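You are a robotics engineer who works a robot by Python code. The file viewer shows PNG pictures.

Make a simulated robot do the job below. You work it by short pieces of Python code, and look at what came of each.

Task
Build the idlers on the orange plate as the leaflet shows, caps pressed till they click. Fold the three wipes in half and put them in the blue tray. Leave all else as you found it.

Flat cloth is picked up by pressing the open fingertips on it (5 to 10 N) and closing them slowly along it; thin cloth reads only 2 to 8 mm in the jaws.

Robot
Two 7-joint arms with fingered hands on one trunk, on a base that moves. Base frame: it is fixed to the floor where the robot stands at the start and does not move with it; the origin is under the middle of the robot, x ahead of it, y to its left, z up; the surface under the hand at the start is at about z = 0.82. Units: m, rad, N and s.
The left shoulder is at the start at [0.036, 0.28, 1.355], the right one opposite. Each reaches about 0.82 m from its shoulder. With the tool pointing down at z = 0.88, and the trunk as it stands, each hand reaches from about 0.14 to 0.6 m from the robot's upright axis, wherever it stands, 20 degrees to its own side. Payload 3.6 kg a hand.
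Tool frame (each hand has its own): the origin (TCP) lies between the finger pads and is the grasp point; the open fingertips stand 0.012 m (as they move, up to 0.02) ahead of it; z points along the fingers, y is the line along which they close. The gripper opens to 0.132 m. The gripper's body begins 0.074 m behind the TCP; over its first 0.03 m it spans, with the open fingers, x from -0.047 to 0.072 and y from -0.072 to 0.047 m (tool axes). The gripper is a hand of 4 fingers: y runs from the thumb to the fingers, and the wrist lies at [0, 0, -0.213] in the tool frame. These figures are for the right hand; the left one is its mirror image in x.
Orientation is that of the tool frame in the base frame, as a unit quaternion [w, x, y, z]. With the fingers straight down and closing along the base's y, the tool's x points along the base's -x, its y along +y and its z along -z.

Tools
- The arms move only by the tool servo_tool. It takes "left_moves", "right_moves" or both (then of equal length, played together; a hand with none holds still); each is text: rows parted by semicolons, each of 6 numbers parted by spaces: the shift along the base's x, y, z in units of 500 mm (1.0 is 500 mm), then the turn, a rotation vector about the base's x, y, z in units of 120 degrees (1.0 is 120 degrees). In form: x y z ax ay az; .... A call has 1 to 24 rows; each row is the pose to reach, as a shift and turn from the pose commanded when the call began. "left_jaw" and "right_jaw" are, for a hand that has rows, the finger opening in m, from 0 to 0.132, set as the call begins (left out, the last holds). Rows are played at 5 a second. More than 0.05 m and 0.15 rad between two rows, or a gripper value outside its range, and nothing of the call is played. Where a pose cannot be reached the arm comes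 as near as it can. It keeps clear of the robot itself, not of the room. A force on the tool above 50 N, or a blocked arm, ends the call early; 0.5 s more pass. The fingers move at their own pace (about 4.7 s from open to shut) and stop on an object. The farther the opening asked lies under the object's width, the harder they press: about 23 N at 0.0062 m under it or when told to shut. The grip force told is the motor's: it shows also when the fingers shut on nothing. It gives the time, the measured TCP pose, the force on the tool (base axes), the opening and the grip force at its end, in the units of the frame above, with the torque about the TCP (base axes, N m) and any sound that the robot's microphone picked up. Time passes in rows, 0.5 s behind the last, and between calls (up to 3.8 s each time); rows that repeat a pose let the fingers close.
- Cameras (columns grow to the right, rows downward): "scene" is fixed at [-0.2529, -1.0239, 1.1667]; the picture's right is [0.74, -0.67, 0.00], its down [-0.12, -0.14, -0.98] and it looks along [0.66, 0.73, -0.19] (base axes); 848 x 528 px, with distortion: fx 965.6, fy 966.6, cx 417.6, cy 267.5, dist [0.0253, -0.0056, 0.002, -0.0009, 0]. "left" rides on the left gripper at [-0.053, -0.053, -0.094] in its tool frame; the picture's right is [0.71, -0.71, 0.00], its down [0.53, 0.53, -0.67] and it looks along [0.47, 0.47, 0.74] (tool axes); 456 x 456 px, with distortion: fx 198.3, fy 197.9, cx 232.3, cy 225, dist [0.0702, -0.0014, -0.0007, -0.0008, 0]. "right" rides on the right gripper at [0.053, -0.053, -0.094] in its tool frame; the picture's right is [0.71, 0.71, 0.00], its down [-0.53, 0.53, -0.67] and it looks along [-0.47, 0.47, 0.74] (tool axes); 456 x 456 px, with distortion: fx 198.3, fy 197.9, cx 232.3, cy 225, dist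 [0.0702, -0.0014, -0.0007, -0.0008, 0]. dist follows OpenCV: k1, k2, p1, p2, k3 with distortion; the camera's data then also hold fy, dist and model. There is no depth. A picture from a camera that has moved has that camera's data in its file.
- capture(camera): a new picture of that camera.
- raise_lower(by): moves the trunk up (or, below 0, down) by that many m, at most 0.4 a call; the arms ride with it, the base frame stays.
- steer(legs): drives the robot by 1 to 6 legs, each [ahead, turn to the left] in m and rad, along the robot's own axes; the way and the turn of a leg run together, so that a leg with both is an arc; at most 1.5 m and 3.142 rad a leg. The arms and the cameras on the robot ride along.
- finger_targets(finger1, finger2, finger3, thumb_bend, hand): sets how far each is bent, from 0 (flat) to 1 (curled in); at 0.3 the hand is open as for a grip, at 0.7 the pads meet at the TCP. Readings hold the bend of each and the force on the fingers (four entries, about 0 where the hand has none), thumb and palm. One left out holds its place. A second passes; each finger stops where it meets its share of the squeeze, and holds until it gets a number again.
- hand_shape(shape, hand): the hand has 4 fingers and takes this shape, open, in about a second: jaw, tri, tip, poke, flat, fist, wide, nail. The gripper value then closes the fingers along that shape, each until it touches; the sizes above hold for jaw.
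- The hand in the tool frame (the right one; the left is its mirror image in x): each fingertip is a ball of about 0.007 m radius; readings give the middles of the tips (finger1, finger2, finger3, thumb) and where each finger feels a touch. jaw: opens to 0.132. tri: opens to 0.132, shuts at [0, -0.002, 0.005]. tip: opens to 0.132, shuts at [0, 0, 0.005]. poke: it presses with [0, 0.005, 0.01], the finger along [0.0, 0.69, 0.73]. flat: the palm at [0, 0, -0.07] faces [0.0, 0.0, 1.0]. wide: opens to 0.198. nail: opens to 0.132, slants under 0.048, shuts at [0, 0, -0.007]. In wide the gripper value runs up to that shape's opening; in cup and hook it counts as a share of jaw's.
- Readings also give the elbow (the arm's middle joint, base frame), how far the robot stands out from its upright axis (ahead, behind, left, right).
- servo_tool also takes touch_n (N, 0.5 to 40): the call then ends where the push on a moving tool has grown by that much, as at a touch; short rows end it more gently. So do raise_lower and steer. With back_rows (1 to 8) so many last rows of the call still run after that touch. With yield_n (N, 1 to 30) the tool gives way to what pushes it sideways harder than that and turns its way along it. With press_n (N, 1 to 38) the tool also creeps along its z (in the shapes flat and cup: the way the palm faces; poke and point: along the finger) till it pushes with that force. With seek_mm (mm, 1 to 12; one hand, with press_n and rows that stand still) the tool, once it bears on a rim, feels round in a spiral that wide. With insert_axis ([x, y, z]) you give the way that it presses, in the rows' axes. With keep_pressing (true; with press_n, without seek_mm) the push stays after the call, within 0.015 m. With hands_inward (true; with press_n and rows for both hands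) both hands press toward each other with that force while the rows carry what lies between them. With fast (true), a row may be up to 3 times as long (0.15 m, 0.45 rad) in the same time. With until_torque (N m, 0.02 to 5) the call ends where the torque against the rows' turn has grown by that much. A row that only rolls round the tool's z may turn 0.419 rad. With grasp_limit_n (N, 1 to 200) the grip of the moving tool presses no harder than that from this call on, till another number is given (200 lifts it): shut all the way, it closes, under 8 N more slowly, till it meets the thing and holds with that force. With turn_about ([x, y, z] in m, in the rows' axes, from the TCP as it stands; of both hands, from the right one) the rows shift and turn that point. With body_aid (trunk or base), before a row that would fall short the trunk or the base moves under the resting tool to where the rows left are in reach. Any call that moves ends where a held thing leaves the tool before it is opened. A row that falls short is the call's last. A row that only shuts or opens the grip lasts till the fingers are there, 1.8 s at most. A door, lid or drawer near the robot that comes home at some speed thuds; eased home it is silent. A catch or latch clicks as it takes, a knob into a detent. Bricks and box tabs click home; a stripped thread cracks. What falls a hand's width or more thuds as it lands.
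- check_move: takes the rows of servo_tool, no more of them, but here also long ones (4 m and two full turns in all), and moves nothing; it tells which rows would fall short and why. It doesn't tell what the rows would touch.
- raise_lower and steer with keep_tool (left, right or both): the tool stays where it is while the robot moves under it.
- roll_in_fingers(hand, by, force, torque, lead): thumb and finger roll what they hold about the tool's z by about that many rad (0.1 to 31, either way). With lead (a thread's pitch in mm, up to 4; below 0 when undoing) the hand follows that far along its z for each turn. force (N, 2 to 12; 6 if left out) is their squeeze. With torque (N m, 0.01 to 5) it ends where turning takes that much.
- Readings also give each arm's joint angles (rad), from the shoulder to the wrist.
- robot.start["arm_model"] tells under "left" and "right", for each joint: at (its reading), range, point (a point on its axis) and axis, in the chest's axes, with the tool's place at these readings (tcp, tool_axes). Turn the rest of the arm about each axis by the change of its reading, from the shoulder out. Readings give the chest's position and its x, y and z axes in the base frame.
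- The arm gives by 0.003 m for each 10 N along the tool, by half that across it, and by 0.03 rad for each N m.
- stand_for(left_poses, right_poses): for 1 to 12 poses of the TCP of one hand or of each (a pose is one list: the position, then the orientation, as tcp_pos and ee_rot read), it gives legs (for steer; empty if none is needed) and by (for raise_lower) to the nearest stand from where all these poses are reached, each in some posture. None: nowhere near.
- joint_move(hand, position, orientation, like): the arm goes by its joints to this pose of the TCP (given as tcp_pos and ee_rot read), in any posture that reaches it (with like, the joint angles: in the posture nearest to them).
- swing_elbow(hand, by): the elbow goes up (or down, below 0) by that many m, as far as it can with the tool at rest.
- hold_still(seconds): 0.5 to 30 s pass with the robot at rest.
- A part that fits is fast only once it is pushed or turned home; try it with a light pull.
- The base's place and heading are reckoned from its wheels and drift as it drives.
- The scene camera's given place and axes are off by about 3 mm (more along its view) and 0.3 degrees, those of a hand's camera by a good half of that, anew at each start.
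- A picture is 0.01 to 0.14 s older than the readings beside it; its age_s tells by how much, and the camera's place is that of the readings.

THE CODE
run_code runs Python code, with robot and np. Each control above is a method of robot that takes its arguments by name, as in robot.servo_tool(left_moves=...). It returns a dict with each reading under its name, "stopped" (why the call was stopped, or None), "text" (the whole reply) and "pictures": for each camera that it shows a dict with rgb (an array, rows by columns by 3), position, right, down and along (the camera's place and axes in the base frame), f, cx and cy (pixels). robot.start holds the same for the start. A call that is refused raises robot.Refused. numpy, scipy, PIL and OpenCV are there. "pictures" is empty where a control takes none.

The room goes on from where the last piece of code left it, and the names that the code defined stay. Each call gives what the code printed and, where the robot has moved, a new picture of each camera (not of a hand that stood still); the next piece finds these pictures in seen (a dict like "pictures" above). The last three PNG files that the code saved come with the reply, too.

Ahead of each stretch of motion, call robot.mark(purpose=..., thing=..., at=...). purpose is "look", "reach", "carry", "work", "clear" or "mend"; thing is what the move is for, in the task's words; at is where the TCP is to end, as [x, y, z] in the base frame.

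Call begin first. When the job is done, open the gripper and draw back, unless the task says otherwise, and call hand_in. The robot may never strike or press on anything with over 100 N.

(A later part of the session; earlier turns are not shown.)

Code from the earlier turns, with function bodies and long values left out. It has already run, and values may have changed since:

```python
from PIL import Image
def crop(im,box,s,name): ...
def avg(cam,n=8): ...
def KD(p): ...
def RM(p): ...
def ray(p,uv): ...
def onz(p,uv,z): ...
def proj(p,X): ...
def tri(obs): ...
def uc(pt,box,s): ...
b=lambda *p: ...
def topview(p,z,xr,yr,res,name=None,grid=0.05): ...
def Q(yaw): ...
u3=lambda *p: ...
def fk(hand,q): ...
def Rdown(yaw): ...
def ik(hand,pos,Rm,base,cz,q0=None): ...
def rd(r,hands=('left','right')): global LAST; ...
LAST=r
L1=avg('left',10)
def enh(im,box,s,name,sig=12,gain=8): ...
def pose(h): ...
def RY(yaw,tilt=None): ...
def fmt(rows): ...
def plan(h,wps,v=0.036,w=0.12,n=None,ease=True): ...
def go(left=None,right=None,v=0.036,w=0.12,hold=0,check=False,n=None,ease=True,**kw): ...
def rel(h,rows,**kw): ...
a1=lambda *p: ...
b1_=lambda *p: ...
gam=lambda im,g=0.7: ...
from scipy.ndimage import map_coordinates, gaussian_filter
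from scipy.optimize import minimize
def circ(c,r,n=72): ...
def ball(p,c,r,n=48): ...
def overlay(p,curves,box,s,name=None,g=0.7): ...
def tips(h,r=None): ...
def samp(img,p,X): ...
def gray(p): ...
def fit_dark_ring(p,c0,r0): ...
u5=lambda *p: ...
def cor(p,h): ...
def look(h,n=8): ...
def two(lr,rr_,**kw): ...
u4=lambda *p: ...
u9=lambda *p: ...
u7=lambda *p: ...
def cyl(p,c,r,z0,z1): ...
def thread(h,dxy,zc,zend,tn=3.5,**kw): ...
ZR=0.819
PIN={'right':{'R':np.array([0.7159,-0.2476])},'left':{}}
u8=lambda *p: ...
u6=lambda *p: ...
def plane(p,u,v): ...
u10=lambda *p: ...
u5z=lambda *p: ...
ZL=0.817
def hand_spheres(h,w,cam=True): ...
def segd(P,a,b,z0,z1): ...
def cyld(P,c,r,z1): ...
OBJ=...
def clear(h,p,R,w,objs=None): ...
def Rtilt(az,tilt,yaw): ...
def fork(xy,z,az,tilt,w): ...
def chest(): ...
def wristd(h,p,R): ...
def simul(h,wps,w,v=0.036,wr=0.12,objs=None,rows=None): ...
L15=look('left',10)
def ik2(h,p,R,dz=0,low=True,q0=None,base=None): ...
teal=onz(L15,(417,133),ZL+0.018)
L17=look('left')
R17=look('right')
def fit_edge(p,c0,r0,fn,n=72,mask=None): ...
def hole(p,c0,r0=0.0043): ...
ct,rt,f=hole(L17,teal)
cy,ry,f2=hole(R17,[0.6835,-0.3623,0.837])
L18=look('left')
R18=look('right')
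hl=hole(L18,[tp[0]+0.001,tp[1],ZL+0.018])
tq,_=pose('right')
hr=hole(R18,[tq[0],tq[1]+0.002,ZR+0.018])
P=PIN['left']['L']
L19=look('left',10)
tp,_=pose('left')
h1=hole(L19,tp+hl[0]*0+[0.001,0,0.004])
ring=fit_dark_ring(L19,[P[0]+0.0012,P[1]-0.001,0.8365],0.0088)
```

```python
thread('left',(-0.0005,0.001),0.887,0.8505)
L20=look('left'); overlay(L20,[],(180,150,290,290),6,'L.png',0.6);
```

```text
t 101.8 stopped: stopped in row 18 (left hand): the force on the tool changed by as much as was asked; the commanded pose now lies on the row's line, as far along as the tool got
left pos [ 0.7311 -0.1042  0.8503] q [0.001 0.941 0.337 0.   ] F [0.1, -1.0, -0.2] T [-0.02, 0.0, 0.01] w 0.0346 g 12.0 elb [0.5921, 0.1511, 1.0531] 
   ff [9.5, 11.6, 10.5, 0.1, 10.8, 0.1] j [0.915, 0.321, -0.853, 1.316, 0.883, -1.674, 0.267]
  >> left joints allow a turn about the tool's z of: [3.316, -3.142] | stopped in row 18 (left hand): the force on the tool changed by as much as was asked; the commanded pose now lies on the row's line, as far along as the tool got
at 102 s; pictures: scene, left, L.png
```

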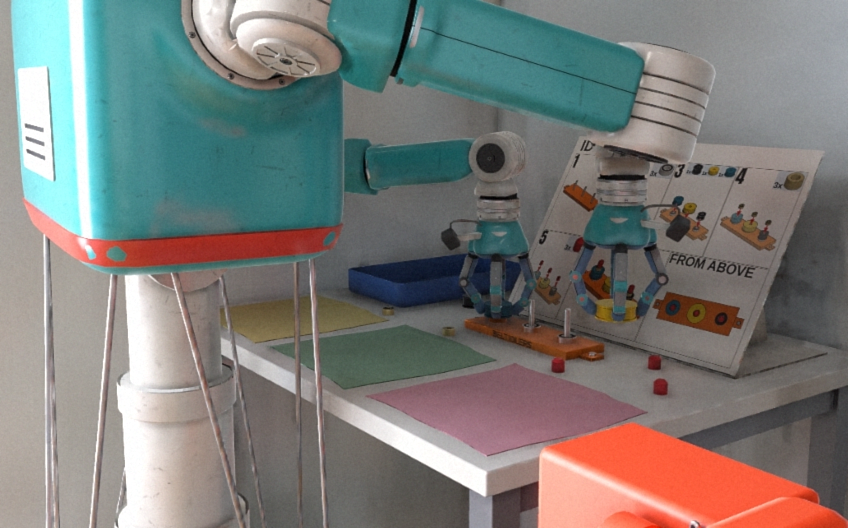

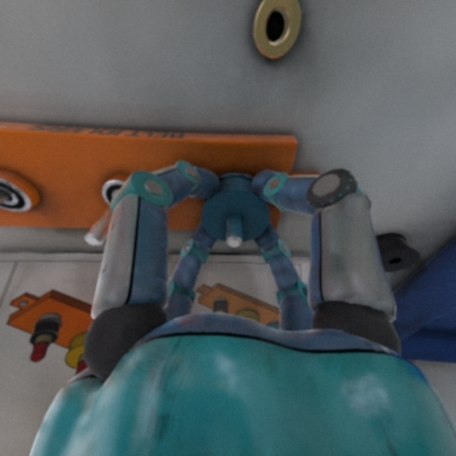

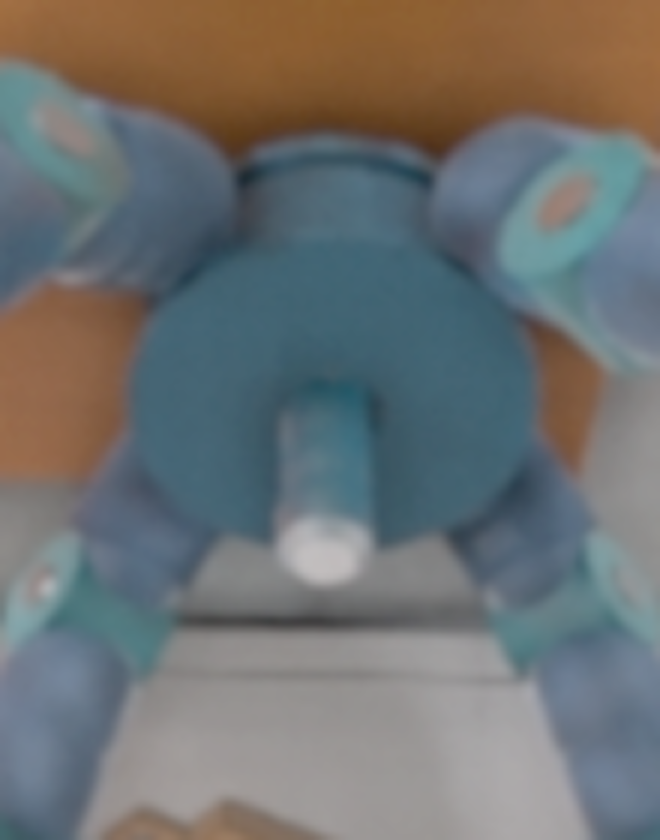

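```python
robot.mark(purpose='clear',thing='teal pulley',at=[0.731,-0.104,0.885])
rel('left',[[0,0,0]],left_jaw=0.047)
r=robot.swing_elbow(hand='left',by=-0.07); rd(r,['left'])
OBJ.pop('teal'); blk=np.array([0.8056,0.0228])
tp,_=pose('left'); tq,_=pose('right'); P=PIN['right']['M']
Lw=[(tp+[0,0,0.022],None),(tp+[0.004,0.016,0.038],None),([0.775,-0.012,0.878],None),([blk[0]-0.002,blk[1]-0.001,0.864],None),([blk[0],blk[1],0.855],None)]
Rw=[([0.70,-0.29,0.906],None),([P[0],P[1],0.906],None)]
simul('left',Lw,0.047,v=0.022)
robot.mark(purpose='carry',thing='yellow pulley onto the middle pin',at=[P[0],P[1],0.852])
go(left=Lw,right=Rw,v=0.022)
L21=look('left'); R21=look('right',10); tq,_=pose('right')
h1=hole(R21,tq+[-0.0004,0.002,0.0033]); ring=fit_dark_ring(R21,[P[0],P[1]+0.0015,0.8385],0.0088); print('held',h1,'ring',ring)
print('R ring',fit_dark_ring(R21,[0.7167,-0.2461,0.8385],0.0088))
cb=hole(L21,[blk[0]+0.001,blk[1],ZL+0.018]); print('black',cb)
overlay(R21,[circ(h1[0],h1[1],24),circ(ring[0],ring[1]),circ(ring[0],0.013)],(180,135,290,255),8,'R.png',0.6);
overlay(L21,[circ(cb[0],cb[1],24),circ(cb[0],0.0145)],(180,135,290,255),7,'L.png',0.5);
```

```text
t 103.3 stopped: None
left pos [ 0.7307 -0.1039  0.85  ] q [0.001 0.941 0.337 0.   ] F [-0.1, 0.1, 0.2] T [-0.01, -0.01, 0.0] w 0.0464 g 0.1 elb [0.5921, 0.1511, 1.0531] 
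   ff [0.0, 0.0, 0.0, 0.0, 0.0, 0.1] j [0.913, 0.321, -0.853, 1.319, 0.881, -1.674, 0.267]
  >> left joints allow a turn about the tool's z of: [3.316, -3.142]
t 104.7 stopped: None
left pos [ 0.7305 -0.1034  0.8497] q [ 0.     0.942  0.336 -0.002] F [0.0, 0.0, -0.1] T [0.01, 0.01, -0.01] w 0.0464 g 0.1 elb [0.5281, 0.093, 0.9959] 
   ff [0.0, 0.0, 0.1, 0.0, 0.1, 0.1] j [0.71, 0.007, -0.349, 1.306, 0.302, -1.904, -0.082]
11 rows {'leaf': (20, 4), 'tray': (12, 4), 'table': (26, 2), 'wall': (228, 6), 'sp3': (52, 4), 'black': (13, 1), 'sp2': (93, 4)} d max 0.522 elbow y bound 0.259
t 107.3 stopped: None
left pos [0.8055 0.0219 0.8554] q [ 0.     0.942  0.336 -0.002] F [-0.3, 0.2, 0.1] T [-0.02, -0.03, 0.0] w 0.0464 g 0.1 elb [0.5621, 0.1699, 1.0149] 
   ff [0.0, 0.1, 0.0, 0.1, 0.0, 0.0] j [0.73, 0.272, -0.244, 1.243, 0.456, -1.855, -0.295]
right pos [ 0.7246 -0.178   0.9062] q [ 0.001 -0.333  0.943 -0.001] F [0.1, -0.2, -0.1] T [0.02, 0.03, 0.0] w 0.0439 g 14.3 elb [0.513, -0.3741, 1.1562] 
   ff [12.0, 13.1, 12.1, 0.1, 12.2, 0.1] j [1.36, 0.11, -1.237, 0.953, -1.831, 1.473, 1.744]
  >> left joints allow a turn about the tool's z of: [2.967, -3.316] | right joints allow a turn about the tool's z of: [1.222, -4.712]
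held (array([ 0.7246, -0.1765,  0.9095]), np.float64(0.004437250751342856), np.float64(24.251195827205194)) ring (array([ 0.7251, -0.1793,  0.8385]), np.float64(0.008084421643492807), np.float64(34.44294576998519))
R ring (array([ 0.7167, -0.2471,  0.8385]), np.float64(0.008279814536039671), np.float64(16.38065037751035))
black (array([0.8047, 0.0215, 0.835 ]), np.float64(0.003989416030126397), np.float64(6.994532024131278))
at 107 s; pictures: scene, right, left, R.png, L.png
```

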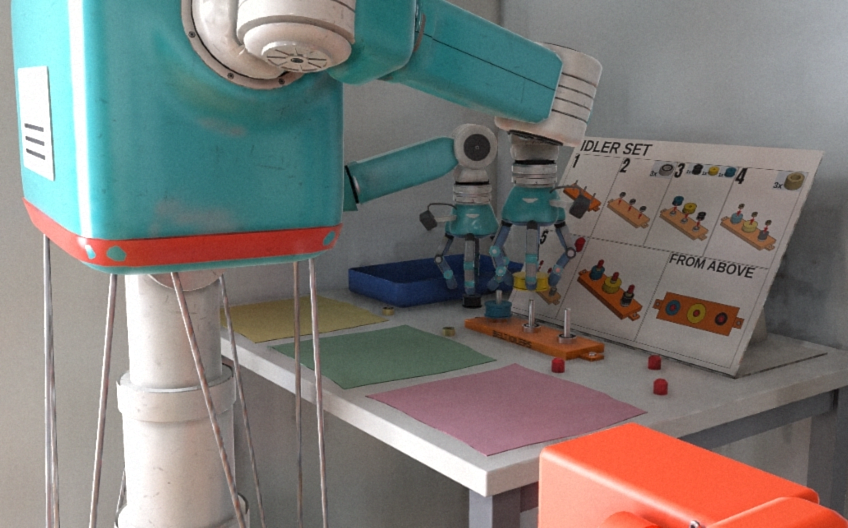

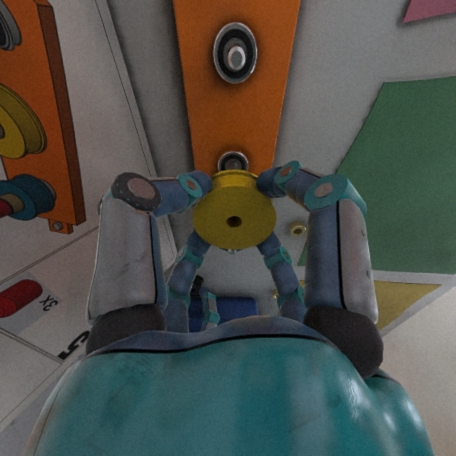

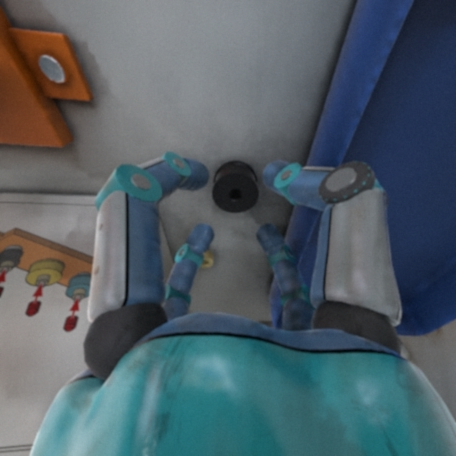

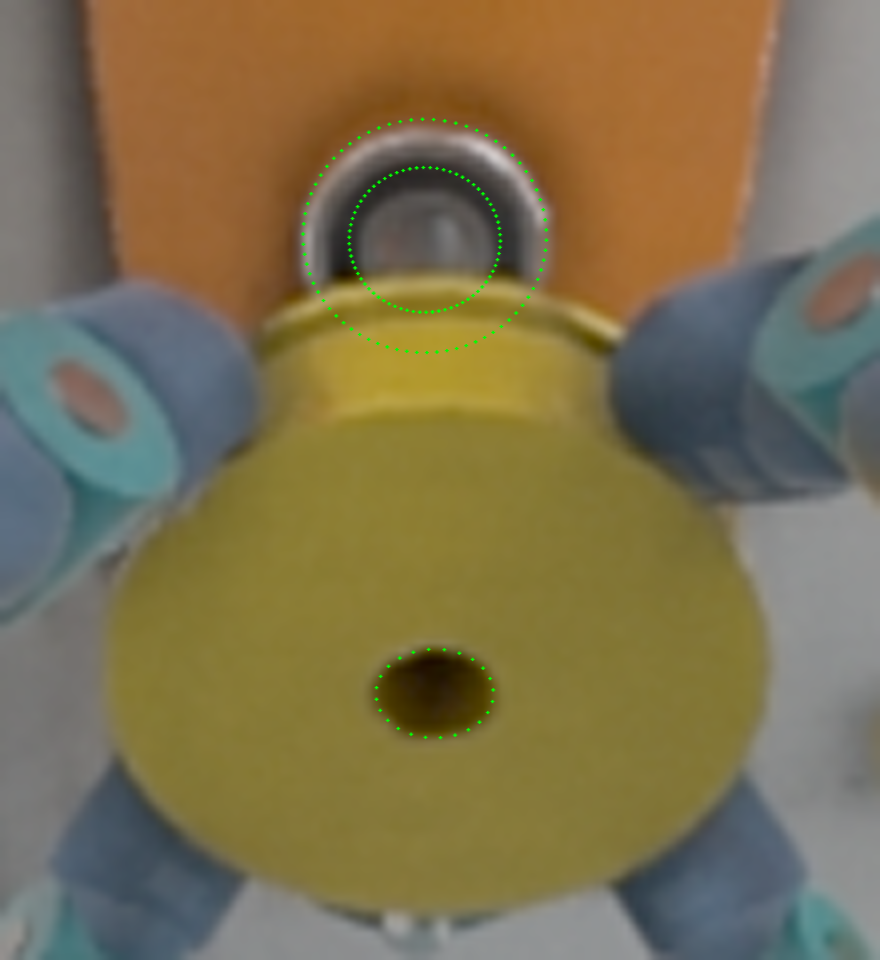

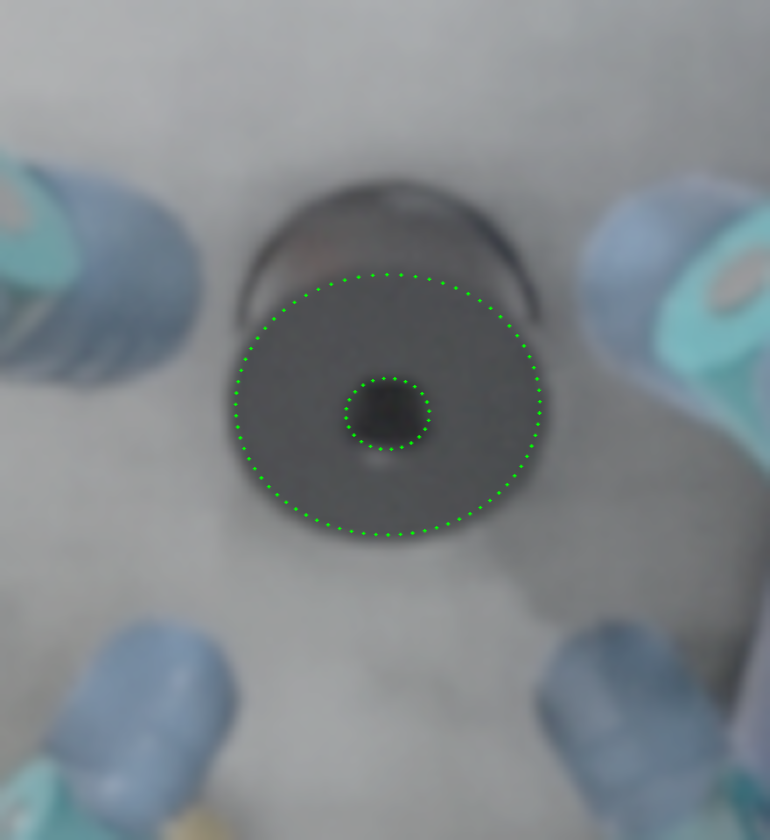

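```python
thread('right',(0.0005,-0.0013),0.8897,0.853)
R22=look('right'); overlay(R22,[],(180,150,290,290),6,'R.png',0.6);
```

```text
t 111.6 stopped: stopped in row 18 (right hand): the force on the tool changed by as much as was asked; the commanded pose now lies on the row's line, as far along as the tool got
right pos [ 0.7253 -0.1789  0.8534] q [ 0.001 -0.333  0.943 -0.001] F [-0.1, -0.2, 2.2] T [-0.05, 0.04, 0.0] w 0.0439 g 14.3 elb [0.5059, -0.3581, 1.1311] 
   ff [12.7, 13.2, 13.1, 0.0, 12.9, 0.0] j [1.297, 0.042, -1.283, 0.82, -1.864, 1.377, 1.681]
  >> right joints allow a turn about the tool's z of: [1.396, -4.712] | stopped in row 18 (right hand): the force on the tool changed by as much as was asked; the commanded pose now lies on the row's line, as far along as the tool got
at 112 s; pictures: scene, right, R.png
```

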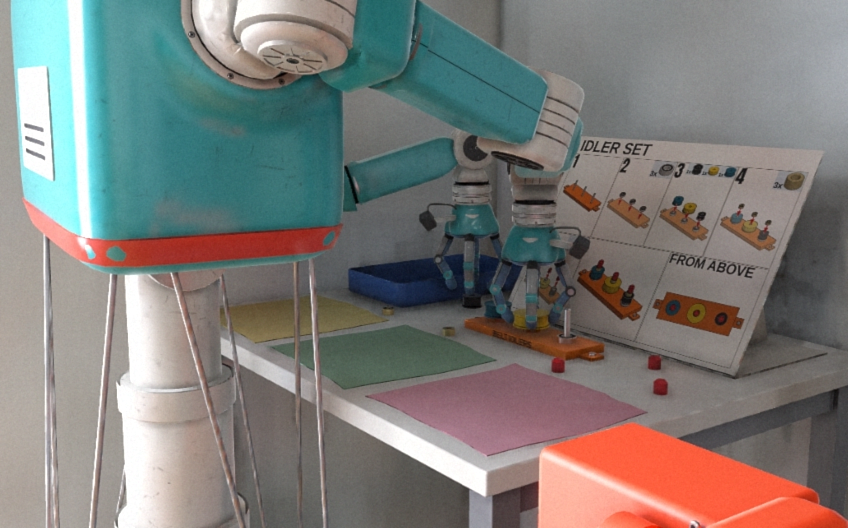

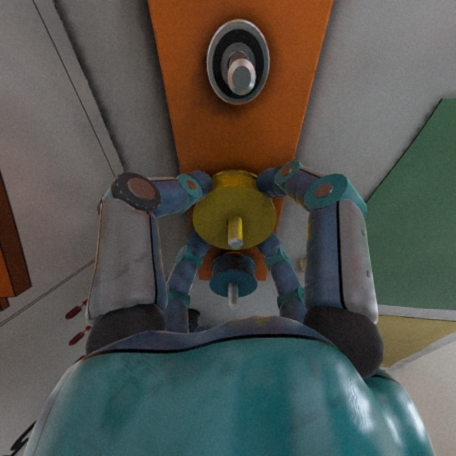

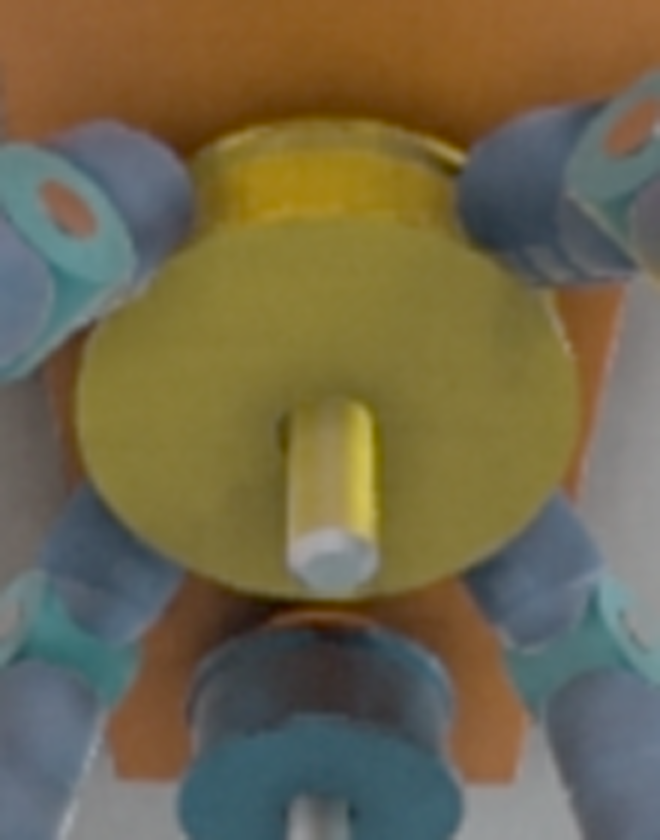

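```python
PIN['right']['M']=np.array([0.7252,-0.179])
robot.mark(purpose='reach',thing='black pulley',at=[0.8045,0.022,0.831])
tp,_=pose('left'); tq,_=pose('right')
go(left=[([0.8045,0.022,0.845],None),([0.8045,0.022,0.8312],None)],right=[(tq,None)],v=0.009,right_jaw=0.06)
tp,_=pose('left'); tq,_=pose('right')
c3=onz(R18,(293,56),ZR+0.016); print('cap3',c3)
go(left=[(tp,None)],right=[(tq+[0,0,0.025],None),(tq+[-0.008,-0.004,0.048],None),([0.69,-0.29,0.91],None),([0.6565,-0.436,0.875],RY(39))],v=0.032,left_jaw=0.0,grasp_limit_n=14)
print(LAST.get('left_touch'))
L22=look('left'); tp,_=pose('left'); hb=hole(L22,tp+[0.0003,-0.0007,0.004]); print(hb[0]-tp,hb[1:])
overlay(L22,[circ(hb[0],hb[1],24),circ(hb[0],0.015)],(180,150,290,270),7,'L.png',0.5);
```

```text
t 113.0 stopped: None
left pos [0.804  0.022  0.8314] q [ 0.     0.942  0.336 -0.002] F [-0.1, -0.1, 0.1] T [0.01, -0.01, 0.01] w 0.0464 g 0.0 elb [0.5571, 0.1689, 1.0092] 
   ff [0.0, 0.0, 0.1, 0.0, 0.0, 0.0] j [0.71, 0.262, -0.26, 1.197, 0.443, -1.792, -0.307]
right pos [ 0.7254 -0.1794  0.8532] q [ 0.001 -0.333  0.943 -0.001] F [0.0, 0.4, 0.2] T [-0.06, 0.02, 0.0] w 0.0605 g 0.1 elb [0.5059, -0.3581, 1.1311] 
   ff [0.0, 0.0, 0.0, 0.0, 0.0, 0.0] j [1.295, 0.044, -1.283, 0.82, -1.864, 1.377, 1.681]
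  >> left joints allow a turn about the tool's z of: [2.967, -3.316] | right joints allow a turn about the tool's z of: [1.396, -4.712]
cap3 [ 0.6561 -0.4339  0.835 ]
t 116.0 stopped: None
left pos [0.804  0.0221 0.8309] q [ 0.     0.942  0.336 -0.002] F [-0.2, 0.0, 0.2] T [0.01, -0.02, 0.0] w 0.0263 g 14.0 elb [0.5571, 0.1689, 1.0092] 
   ff [12.2, 13.0, 12.2, 0.1, 12.9, 0.0] j [0.709, 0.262, -0.26, 1.197, 0.443, -1.789, -0.307]
right pos [ 0.656  -0.4364  0.8742] q [ 0.001 -0.333  0.943  0.   ] F [0.1, 0.3, 0.6] T [-0.05, 0.03, 0.0] w 0.0605 g 0.0 elb [0.418, -0.5909, 1.149] 
   ff [0.0, 0.1, 0.0, 0.1, 0.1, 0.0] j [1.082, 0.833, -1.227, 1.534, -1.817, 1.382, 1.571]
  >> left joints allow a turn about the tool's z of: [2.967, -3.316] | right joints allow a turn about the tool's z of: [1.396, -4.538]
[[-0.0147, -0.0004, 0.0051], [0.0006, 0.0163, 0.0049], [0.0159, -0.0004, 0.0054], [-0.0004, -0.0151, 0.0044]]
[ 0.0003 -0.001   0.004 ] (np.float64(0.004349788734555875), np.float64(9.028621834819372))
at 116 s; pictures: scene, right, left, L.png
```

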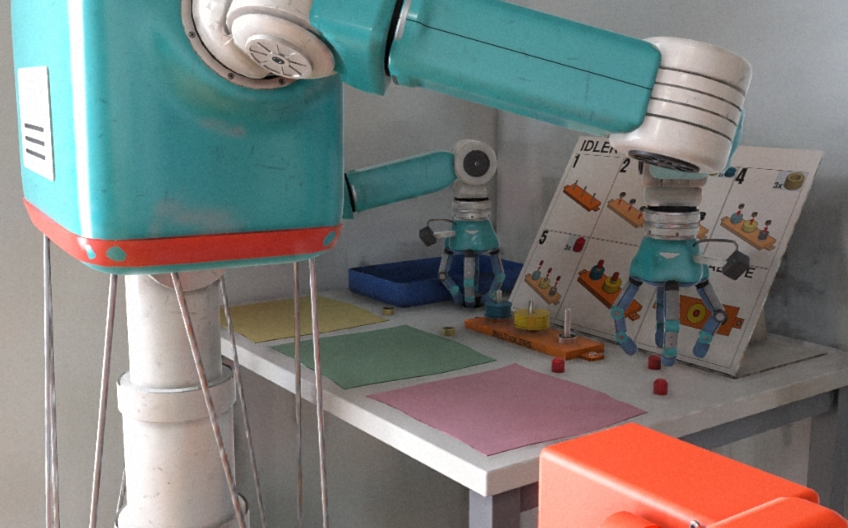

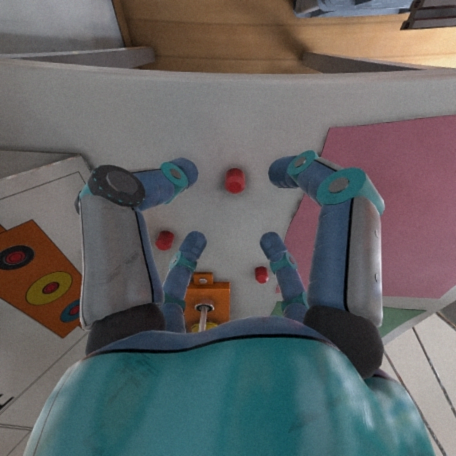

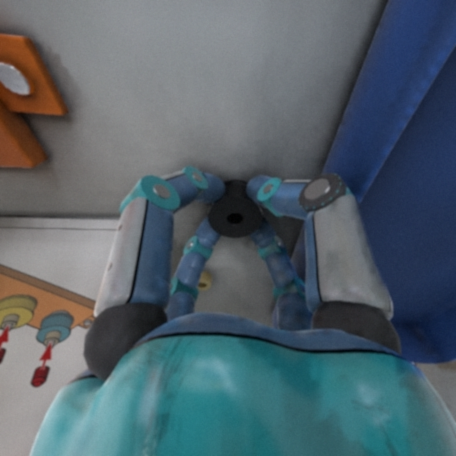

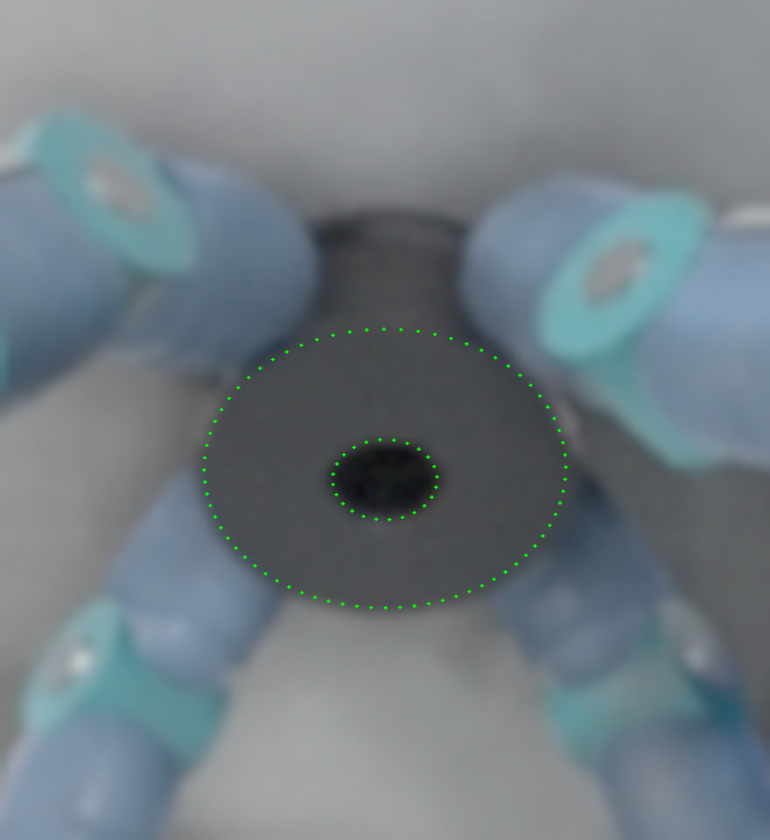

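```python
P=np.array([0.7148,-0.243]); tp,_=pose('left')
Lw=[(tp+[-0.001,-0.001,0.018],None),([0.785,-0.01,0.888],None),([0.742,-0.085,0.912],None),([0.722,-0.18,0.912],None),([P[0],P[1],0.904],None)]
simul('left',Lw,0.026,v=0.028)
r=go(left=Lw+[([P[0],P[1],0.848],None)],check=True)
if r['text'].startswith('every row is in reach'):
    robot.mark(purpose='carry',thing='black pulley onto the right pin',at=[P[0],P[1],0.85])
    go(left=Lw,v=0.028)
    L23=look('left',10); tp,_=pose('left')
    h1=hole(L23,tp+[0.0003,-0.001,0.004]); ring=fit_dark_ring(L23,[P[0],P[1]-0.001,0.8365],0.0088); print('held',h1,'ring',ring)
    overlay(L23,[circ(h1[0],h1[1],24),circ(ring[0],ring[1]),circ(ring[0],0.013)],(190,135,280,245),9,'L.png',0.6);
```

```text
15 rows {'leaf': (22, 4), 'tray': (17, 4), 'table': (15, 2), 'wall': (230, 6), 'sp3': (55, 4), 'black': (-3, 2), 'sp2': (99, 4)} d max 0.576 elbow y bound 0.255
14 rows: every row is in reach
left fingertips at the last pose, as now bent (base frame): [[0.701, -0.255, 0.843], [0.728, -0.259, 0.843], [0.73, -0.231, 0.843], [0.704, -0.229, 0.843]]
t 119.4 stopped: None
left pos [ 0.7155 -0.2427  0.9042] q [0.    0.941 0.337 0.   ] F [-0.1, 0.1, -0.1] T [-0.02, -0.01, 0.0] w 0.0263 g 14.1 elb [0.57, 0.008, 1.105] 
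   ff [12.2, 12.8, 12.2, 0.0, 13.0, 0.0] j [1.171, -0.096, -0.695, 0.833, 0.724, -1.695, 0.232]
  >> left joints allow a turn about the tool's z of: [3.316, -0.873]
held (array([ 0.7162, -0.2435,  0.9082]), np.float64(0.004407206214318576), np.float64(10.57758545421445)) ring (array([ 0.7154, -0.244 ,  0.8365]), np.float64(0.00880113643885345), np.float64(33.33829435622127))
at 119 s; pictures: scene, left, L.png
```

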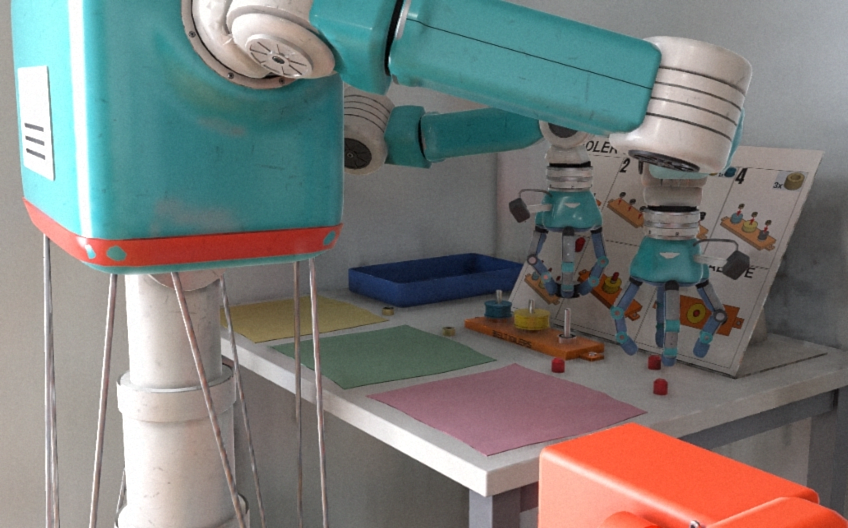

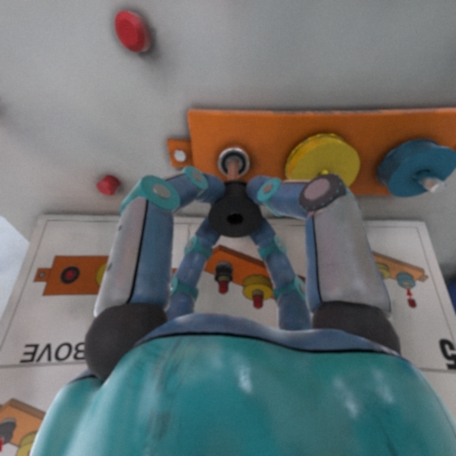

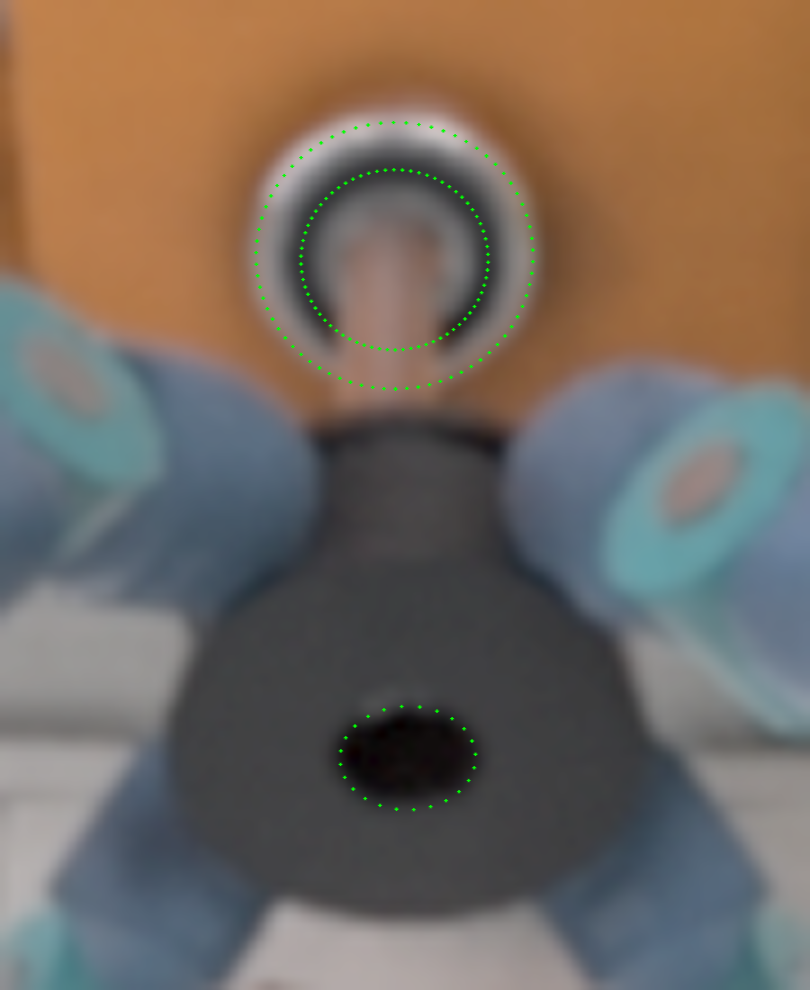

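```python
thread('left',(-0.0005,-0.0007),0.887,0.8503)
L24=look('left'); overlay(L24,[],(180,150,290,290),6,'L.png',0.6);
```

```text
t 123.6 stopped: stopped in row 18 (left hand): the force on the tool changed by as much as was asked; the commanded pose now lies on the row's line, as far along as the tool got
left pos [ 0.7145 -0.2437  0.8502] q [0.001 0.942 0.336 0.   ] F [-0.3, 0.1, 0.4] T [-0.02, -0.02, 0.01] w 0.0263 g 14.6 elb [0.557, -0.0009, 1.0949] 
   ff [12.5, 13.5, 13.1, 0.0, 13.2, 0.0] j [1.138, -0.148, -0.728, 0.674, 0.695, -1.545, 0.176]
  >> left joints allow a turn about the tool's z of: [3.316, -0.175] | stopped in row 18 (left hand): the force on the tool changed by as much as was asked; the commanded pose now lies on the row's line, as far along as the tool got
at 124 s; pictures: scene, left, L.png
```

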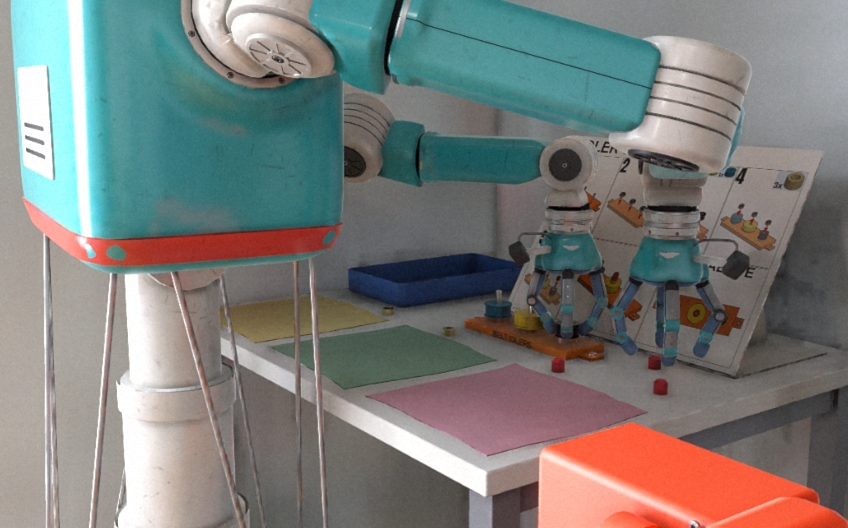

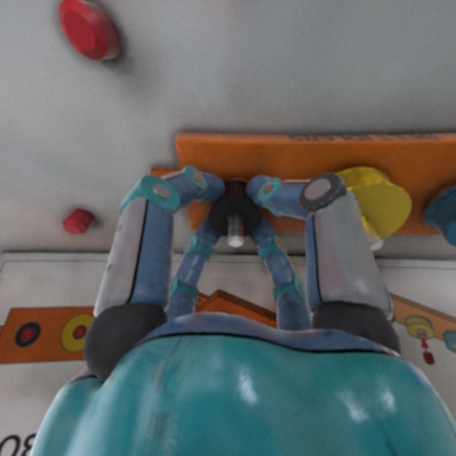

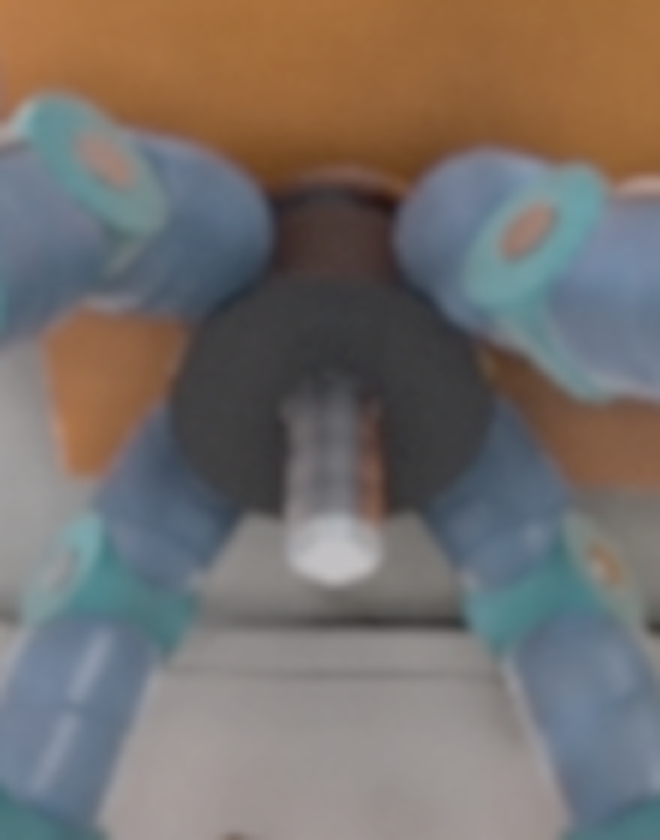

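```python
PIN['left']['R']=np.array([0.7145,-0.2437]); PIN['left']['L']=np.array([0.731,-0.1043])
OBJ.pop('black')
brass=lambda im:im[...,0]-im[...,2]
for nm,p,uv in (('L19',L19,(265,28)),('L20',L20,(277,25)),('L15',L15,(267,33))):
    print(nm,fit_edge(p,onz(p,uv,ZL+0.009),0.0085,brass))
print('sp2',fit_edge(L17,onz(L17,(312,94),ZL+0.009),0.0085,brass),fit_edge(L18,onz(L18,(329,110),ZL+0.009),0.0085,brass))
A=topview(R21,ZR+0.001,(0.60,0.70),(-0.14,0.12),0.0002,None,0.01)
B=topview(L17,ZL+0.001,(0.60,0.70),(-0.14,0.12),0.0002,None,0.01)
Image.fromarray(np.vstack([A,B])).save('a.png')
SC5=avg('scene',12); crop(gam(SC5['rgb']),(375,295,465,345),14,'b.png');
C=topview(cor(L1,'left'),ZL+0.001,(0.60,0.70),(-0.14,0.12),0.0002,'c.png',0.01)
```

```text
L19 (array([ 0.656 , -0.0814,  0.826 ]), np.float64(0.009237571326027181), np.float64(21.350489434509413))
L20 (array([ 0.6562, -0.0813,  0.826 ]), np.float64(0.009270869715660275), np.float64(24.44559096443017))
L15 (array([ 0.6567, -0.0818,  0.826 ]), np.float64(0.009313032999112698), np.float64(23.358237831016122))
sp2 (array([0.6713, 0.0685, 0.826 ]), np.float64(0.009211933028502121), np.float64(20.429981082331487)) (array([0.6715, 0.0688, 0.826 ]), np.float64(0.009141286615586103), np.float64(21.98509918142938))
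at 124 s; pictures: a.png, b.png, c.png
```

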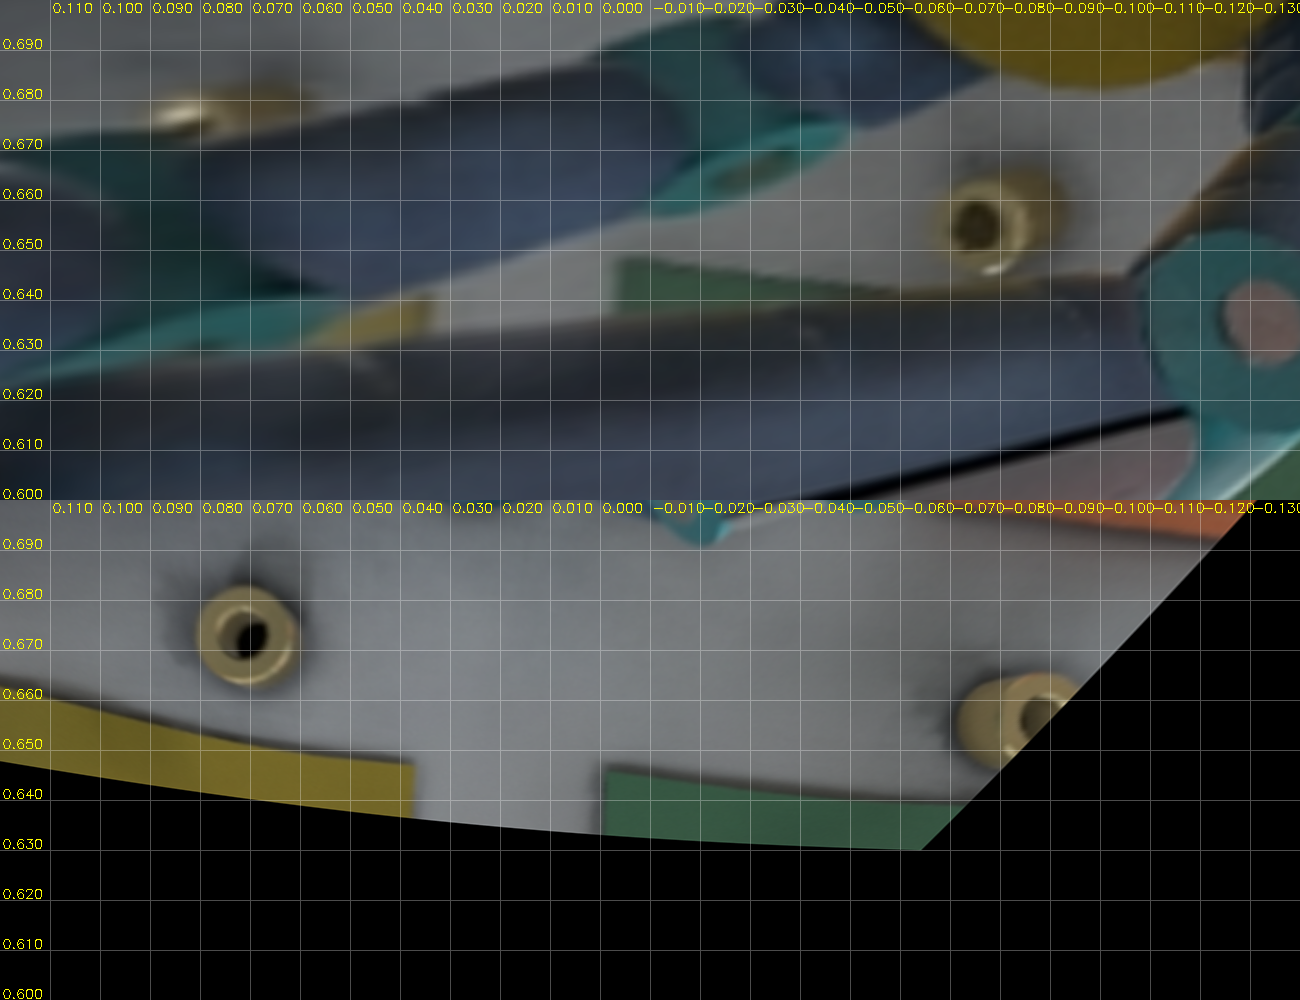

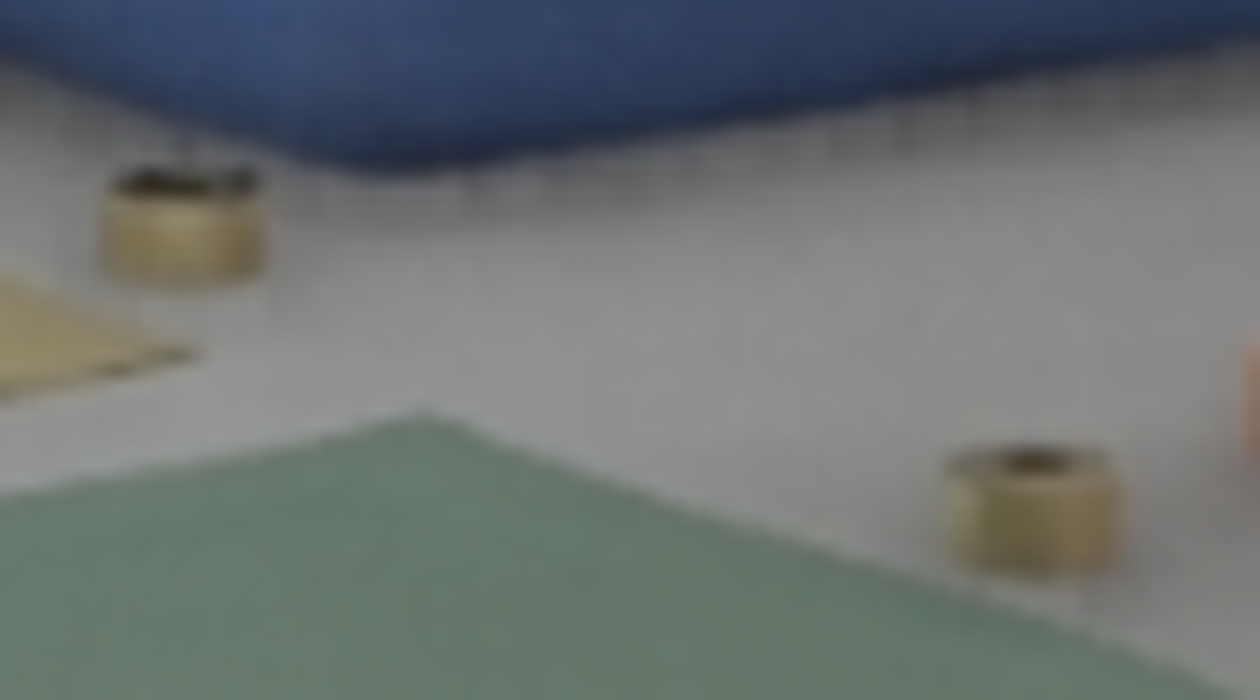

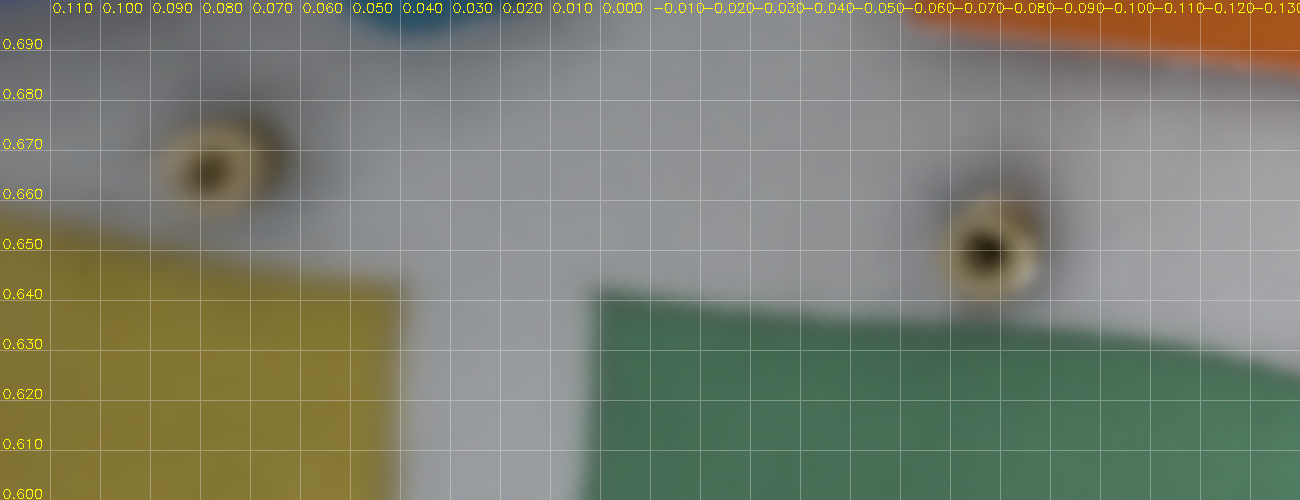

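```python
robot.mark(purpose='clear',thing='black pulley',at=[0.7145,-0.244,0.89])
rel('left',[[0,0,0]],left_jaw=0.039)
robot.mark(purpose='reach',thing='spacer',at=[0.6558,-0.081,0.83])
tp,_=pose('left')
go(left=[(tp+[0,0,0.022],None),(tp+[-0.016,0.003,0.038],None),([0.66,-0.18,0.89],None),([0.6555,-0.095,0.868],None)],v=0.028)
go(left=[([0.6557,-0.084,0.858],None),([0.6557,-0.081,0.846],None)],v=0.012,left_jaw=0.027)
L25=look('left'); cs=fit_edge(L25,[0.656,-0.0814,ZL+0.010],0.009,brass); hs=hole(L25,cs[0]); print(cs,hs)
overlay(L25,[circ(hs[0],hs[1],24),circ(hs[0],0.009),circ(hs[0]-[0,0,0.01],0.009)],(180,135,290,255),8,'L.png',0.6);
```

```text
t 124.8 stopped: None
left pos [ 0.7147 -0.2436  0.8501] q [0.001 0.941 0.337 0.   ] F [-0.1, 0.2, 0.2] T [-0.02, 0.0, 0.0] w 0.0392 g 0.0 elb [0.557, -0.0009, 1.0949] 
   ff [0.1, 0.0, 0.1, 0.0, 0.1, 0.0] j [1.138, -0.148, -0.728, 0.674, 0.695, -1.545, 0.178]
  >> left joints allow a turn about the tool's z of: [3.316, -0.175]
t 127.2 stopped: None
left pos [ 0.656  -0.0947  0.8681] q [0.002 0.941 0.337 0.   ] F [-0.1, -0.2, 0.2] T [0.02, -0.01, 0.0] w 0.0392 g 0.1 elb [0.585, 0.184, 1.0431] 
   ff [0.1, 0.0, 0.0, 0.1, 0.0, 0.0] j [0.848, 0.408, -0.934, 1.684, 0.93, -1.766, 0.522]
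  >> left joints allow a turn about the tool's z of: [3.665, -2.618]
t 128.4 stopped: None
left pos [ 0.6552 -0.0816  0.846 ] q [ 0.001  0.941  0.337 -0.001] F [-0.1, 0.0, 0.3] T [0.01, 0.0, 0.01] w 0.027 g 0.2 elb [0.5769, 0.1971, 1.0339] 
   ff [0.0, 0.0, 0.0, 0.1, 0.0, 0.0] j [0.803, 0.436, -0.949, 1.684, 0.904, -1.723, 0.496]
  >> left joints allow a turn about the tool's z of: [3.665, -2.793]
(array([ 0.6558, -0.0812,  0.827 ]), np.float64(0.008353620747559359), np.float64(10.16286147990935)) (array([ 0.6536, -0.0786,  0.827 ]), np.float64(0.004696761414119719), np.float64(6.658864398608879))
at 128 s; pictures: scene, left, L.png
```

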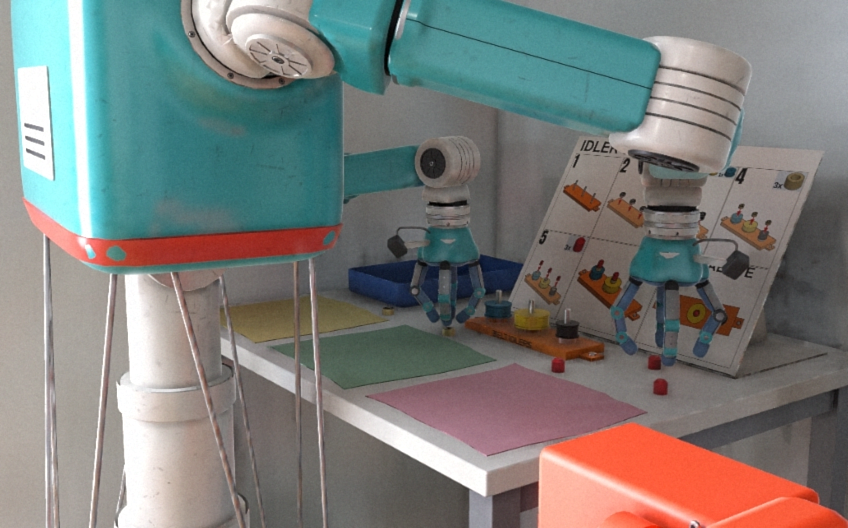

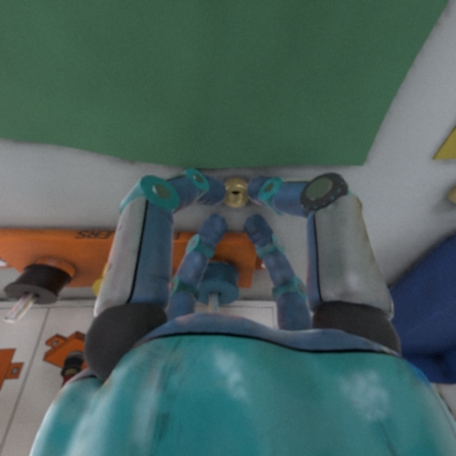

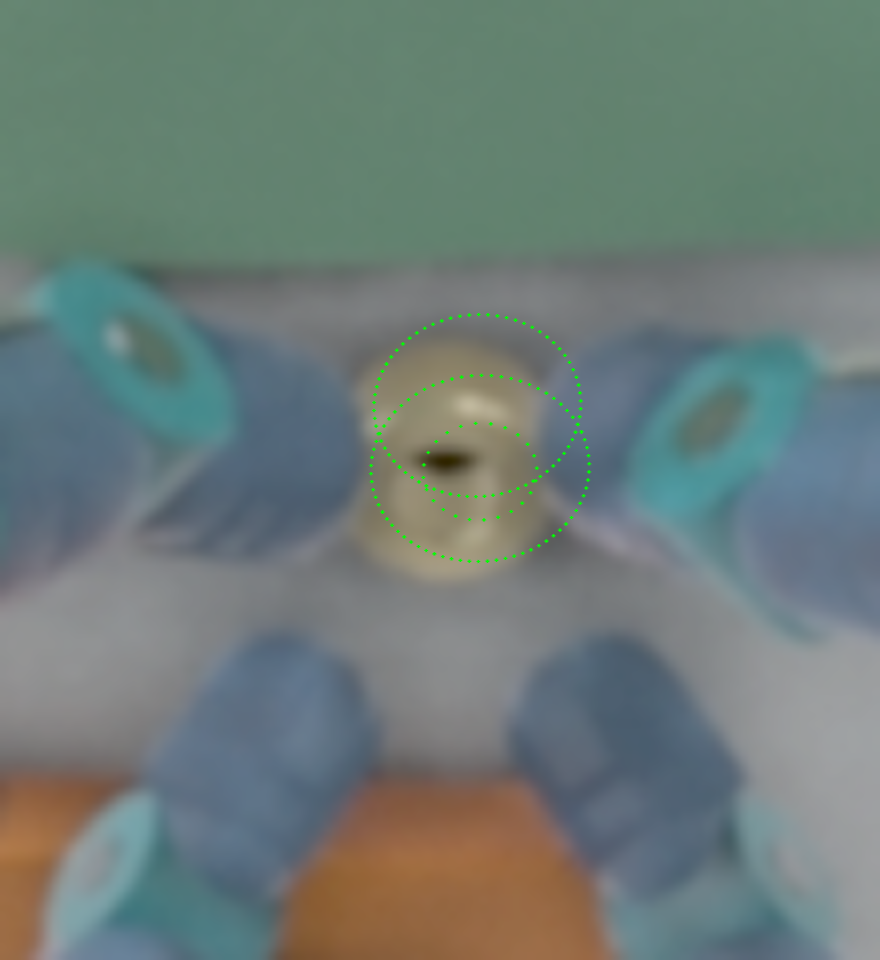

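```python
rel('left',[[0.0002,0.0005,-0.005],[0.0003,0.0009,-0.010],[0.0003,0.0009,-0.014],[0.0003,0.0009,-0.0162]])
rel('left',[[0,0,0]]*2,left_jaw=0.0,grasp_limit_n=14)
print(LAST.get('left_touch'))
L26=look('left'); tp,_=pose('left')
overlay(L26,[circ(tp+[0.0003,-0.0008,-0.003],0.009),circ(tp+[0.0003,-0.0008,-0.003],0.0043,24)],(195,165,275,245),11,'L.png',0.6);
```

```text
t 129.6 stopped: None
left pos [ 0.6557 -0.0812  0.83  ] q [ 0.001  0.942  0.336 -0.001] F [0.2, 0.1, 1.1] T [0.02, 0.0, 0.0] w 0.0274 g 0.0 elb [0.573, 0.1969, 1.0291] 
   ff [0.0, 0.0, 0.0, 0.0, 0.0, 0.1] j [0.785, 0.429, -0.967, 1.653, 0.881, -1.686, 0.48]
  >> left joints allow a turn about the tool's z of: [3.665, -3.142]
t 131.0 stopped: None
left pos [ 0.6554 -0.0804  0.8298] q [ 0.001  0.941  0.337 -0.001] F [-0.1, 0.1, 0.3] T [0.0, -0.01, 0.0] w 0.013 g 10.1 elb [0.5731, 0.1979, 1.0289] 
   ff [8.1, 9.3, 8.6, 0.0, 9.4, 0.0] j [0.785, 0.431, -0.967, 1.655, 0.881, -1.686, 0.48]
  >> left joints allow a turn about the tool's z of: [3.665, -3.142]
[[-0.0087, -0.0009, 0.0039], [-0.001, 0.009, 0.0051], [0.0086, 0.0014, 0.005], [0.0009, -0.0095, 0.0051]]
at 131 s; pictures: scene, left, L.png
```

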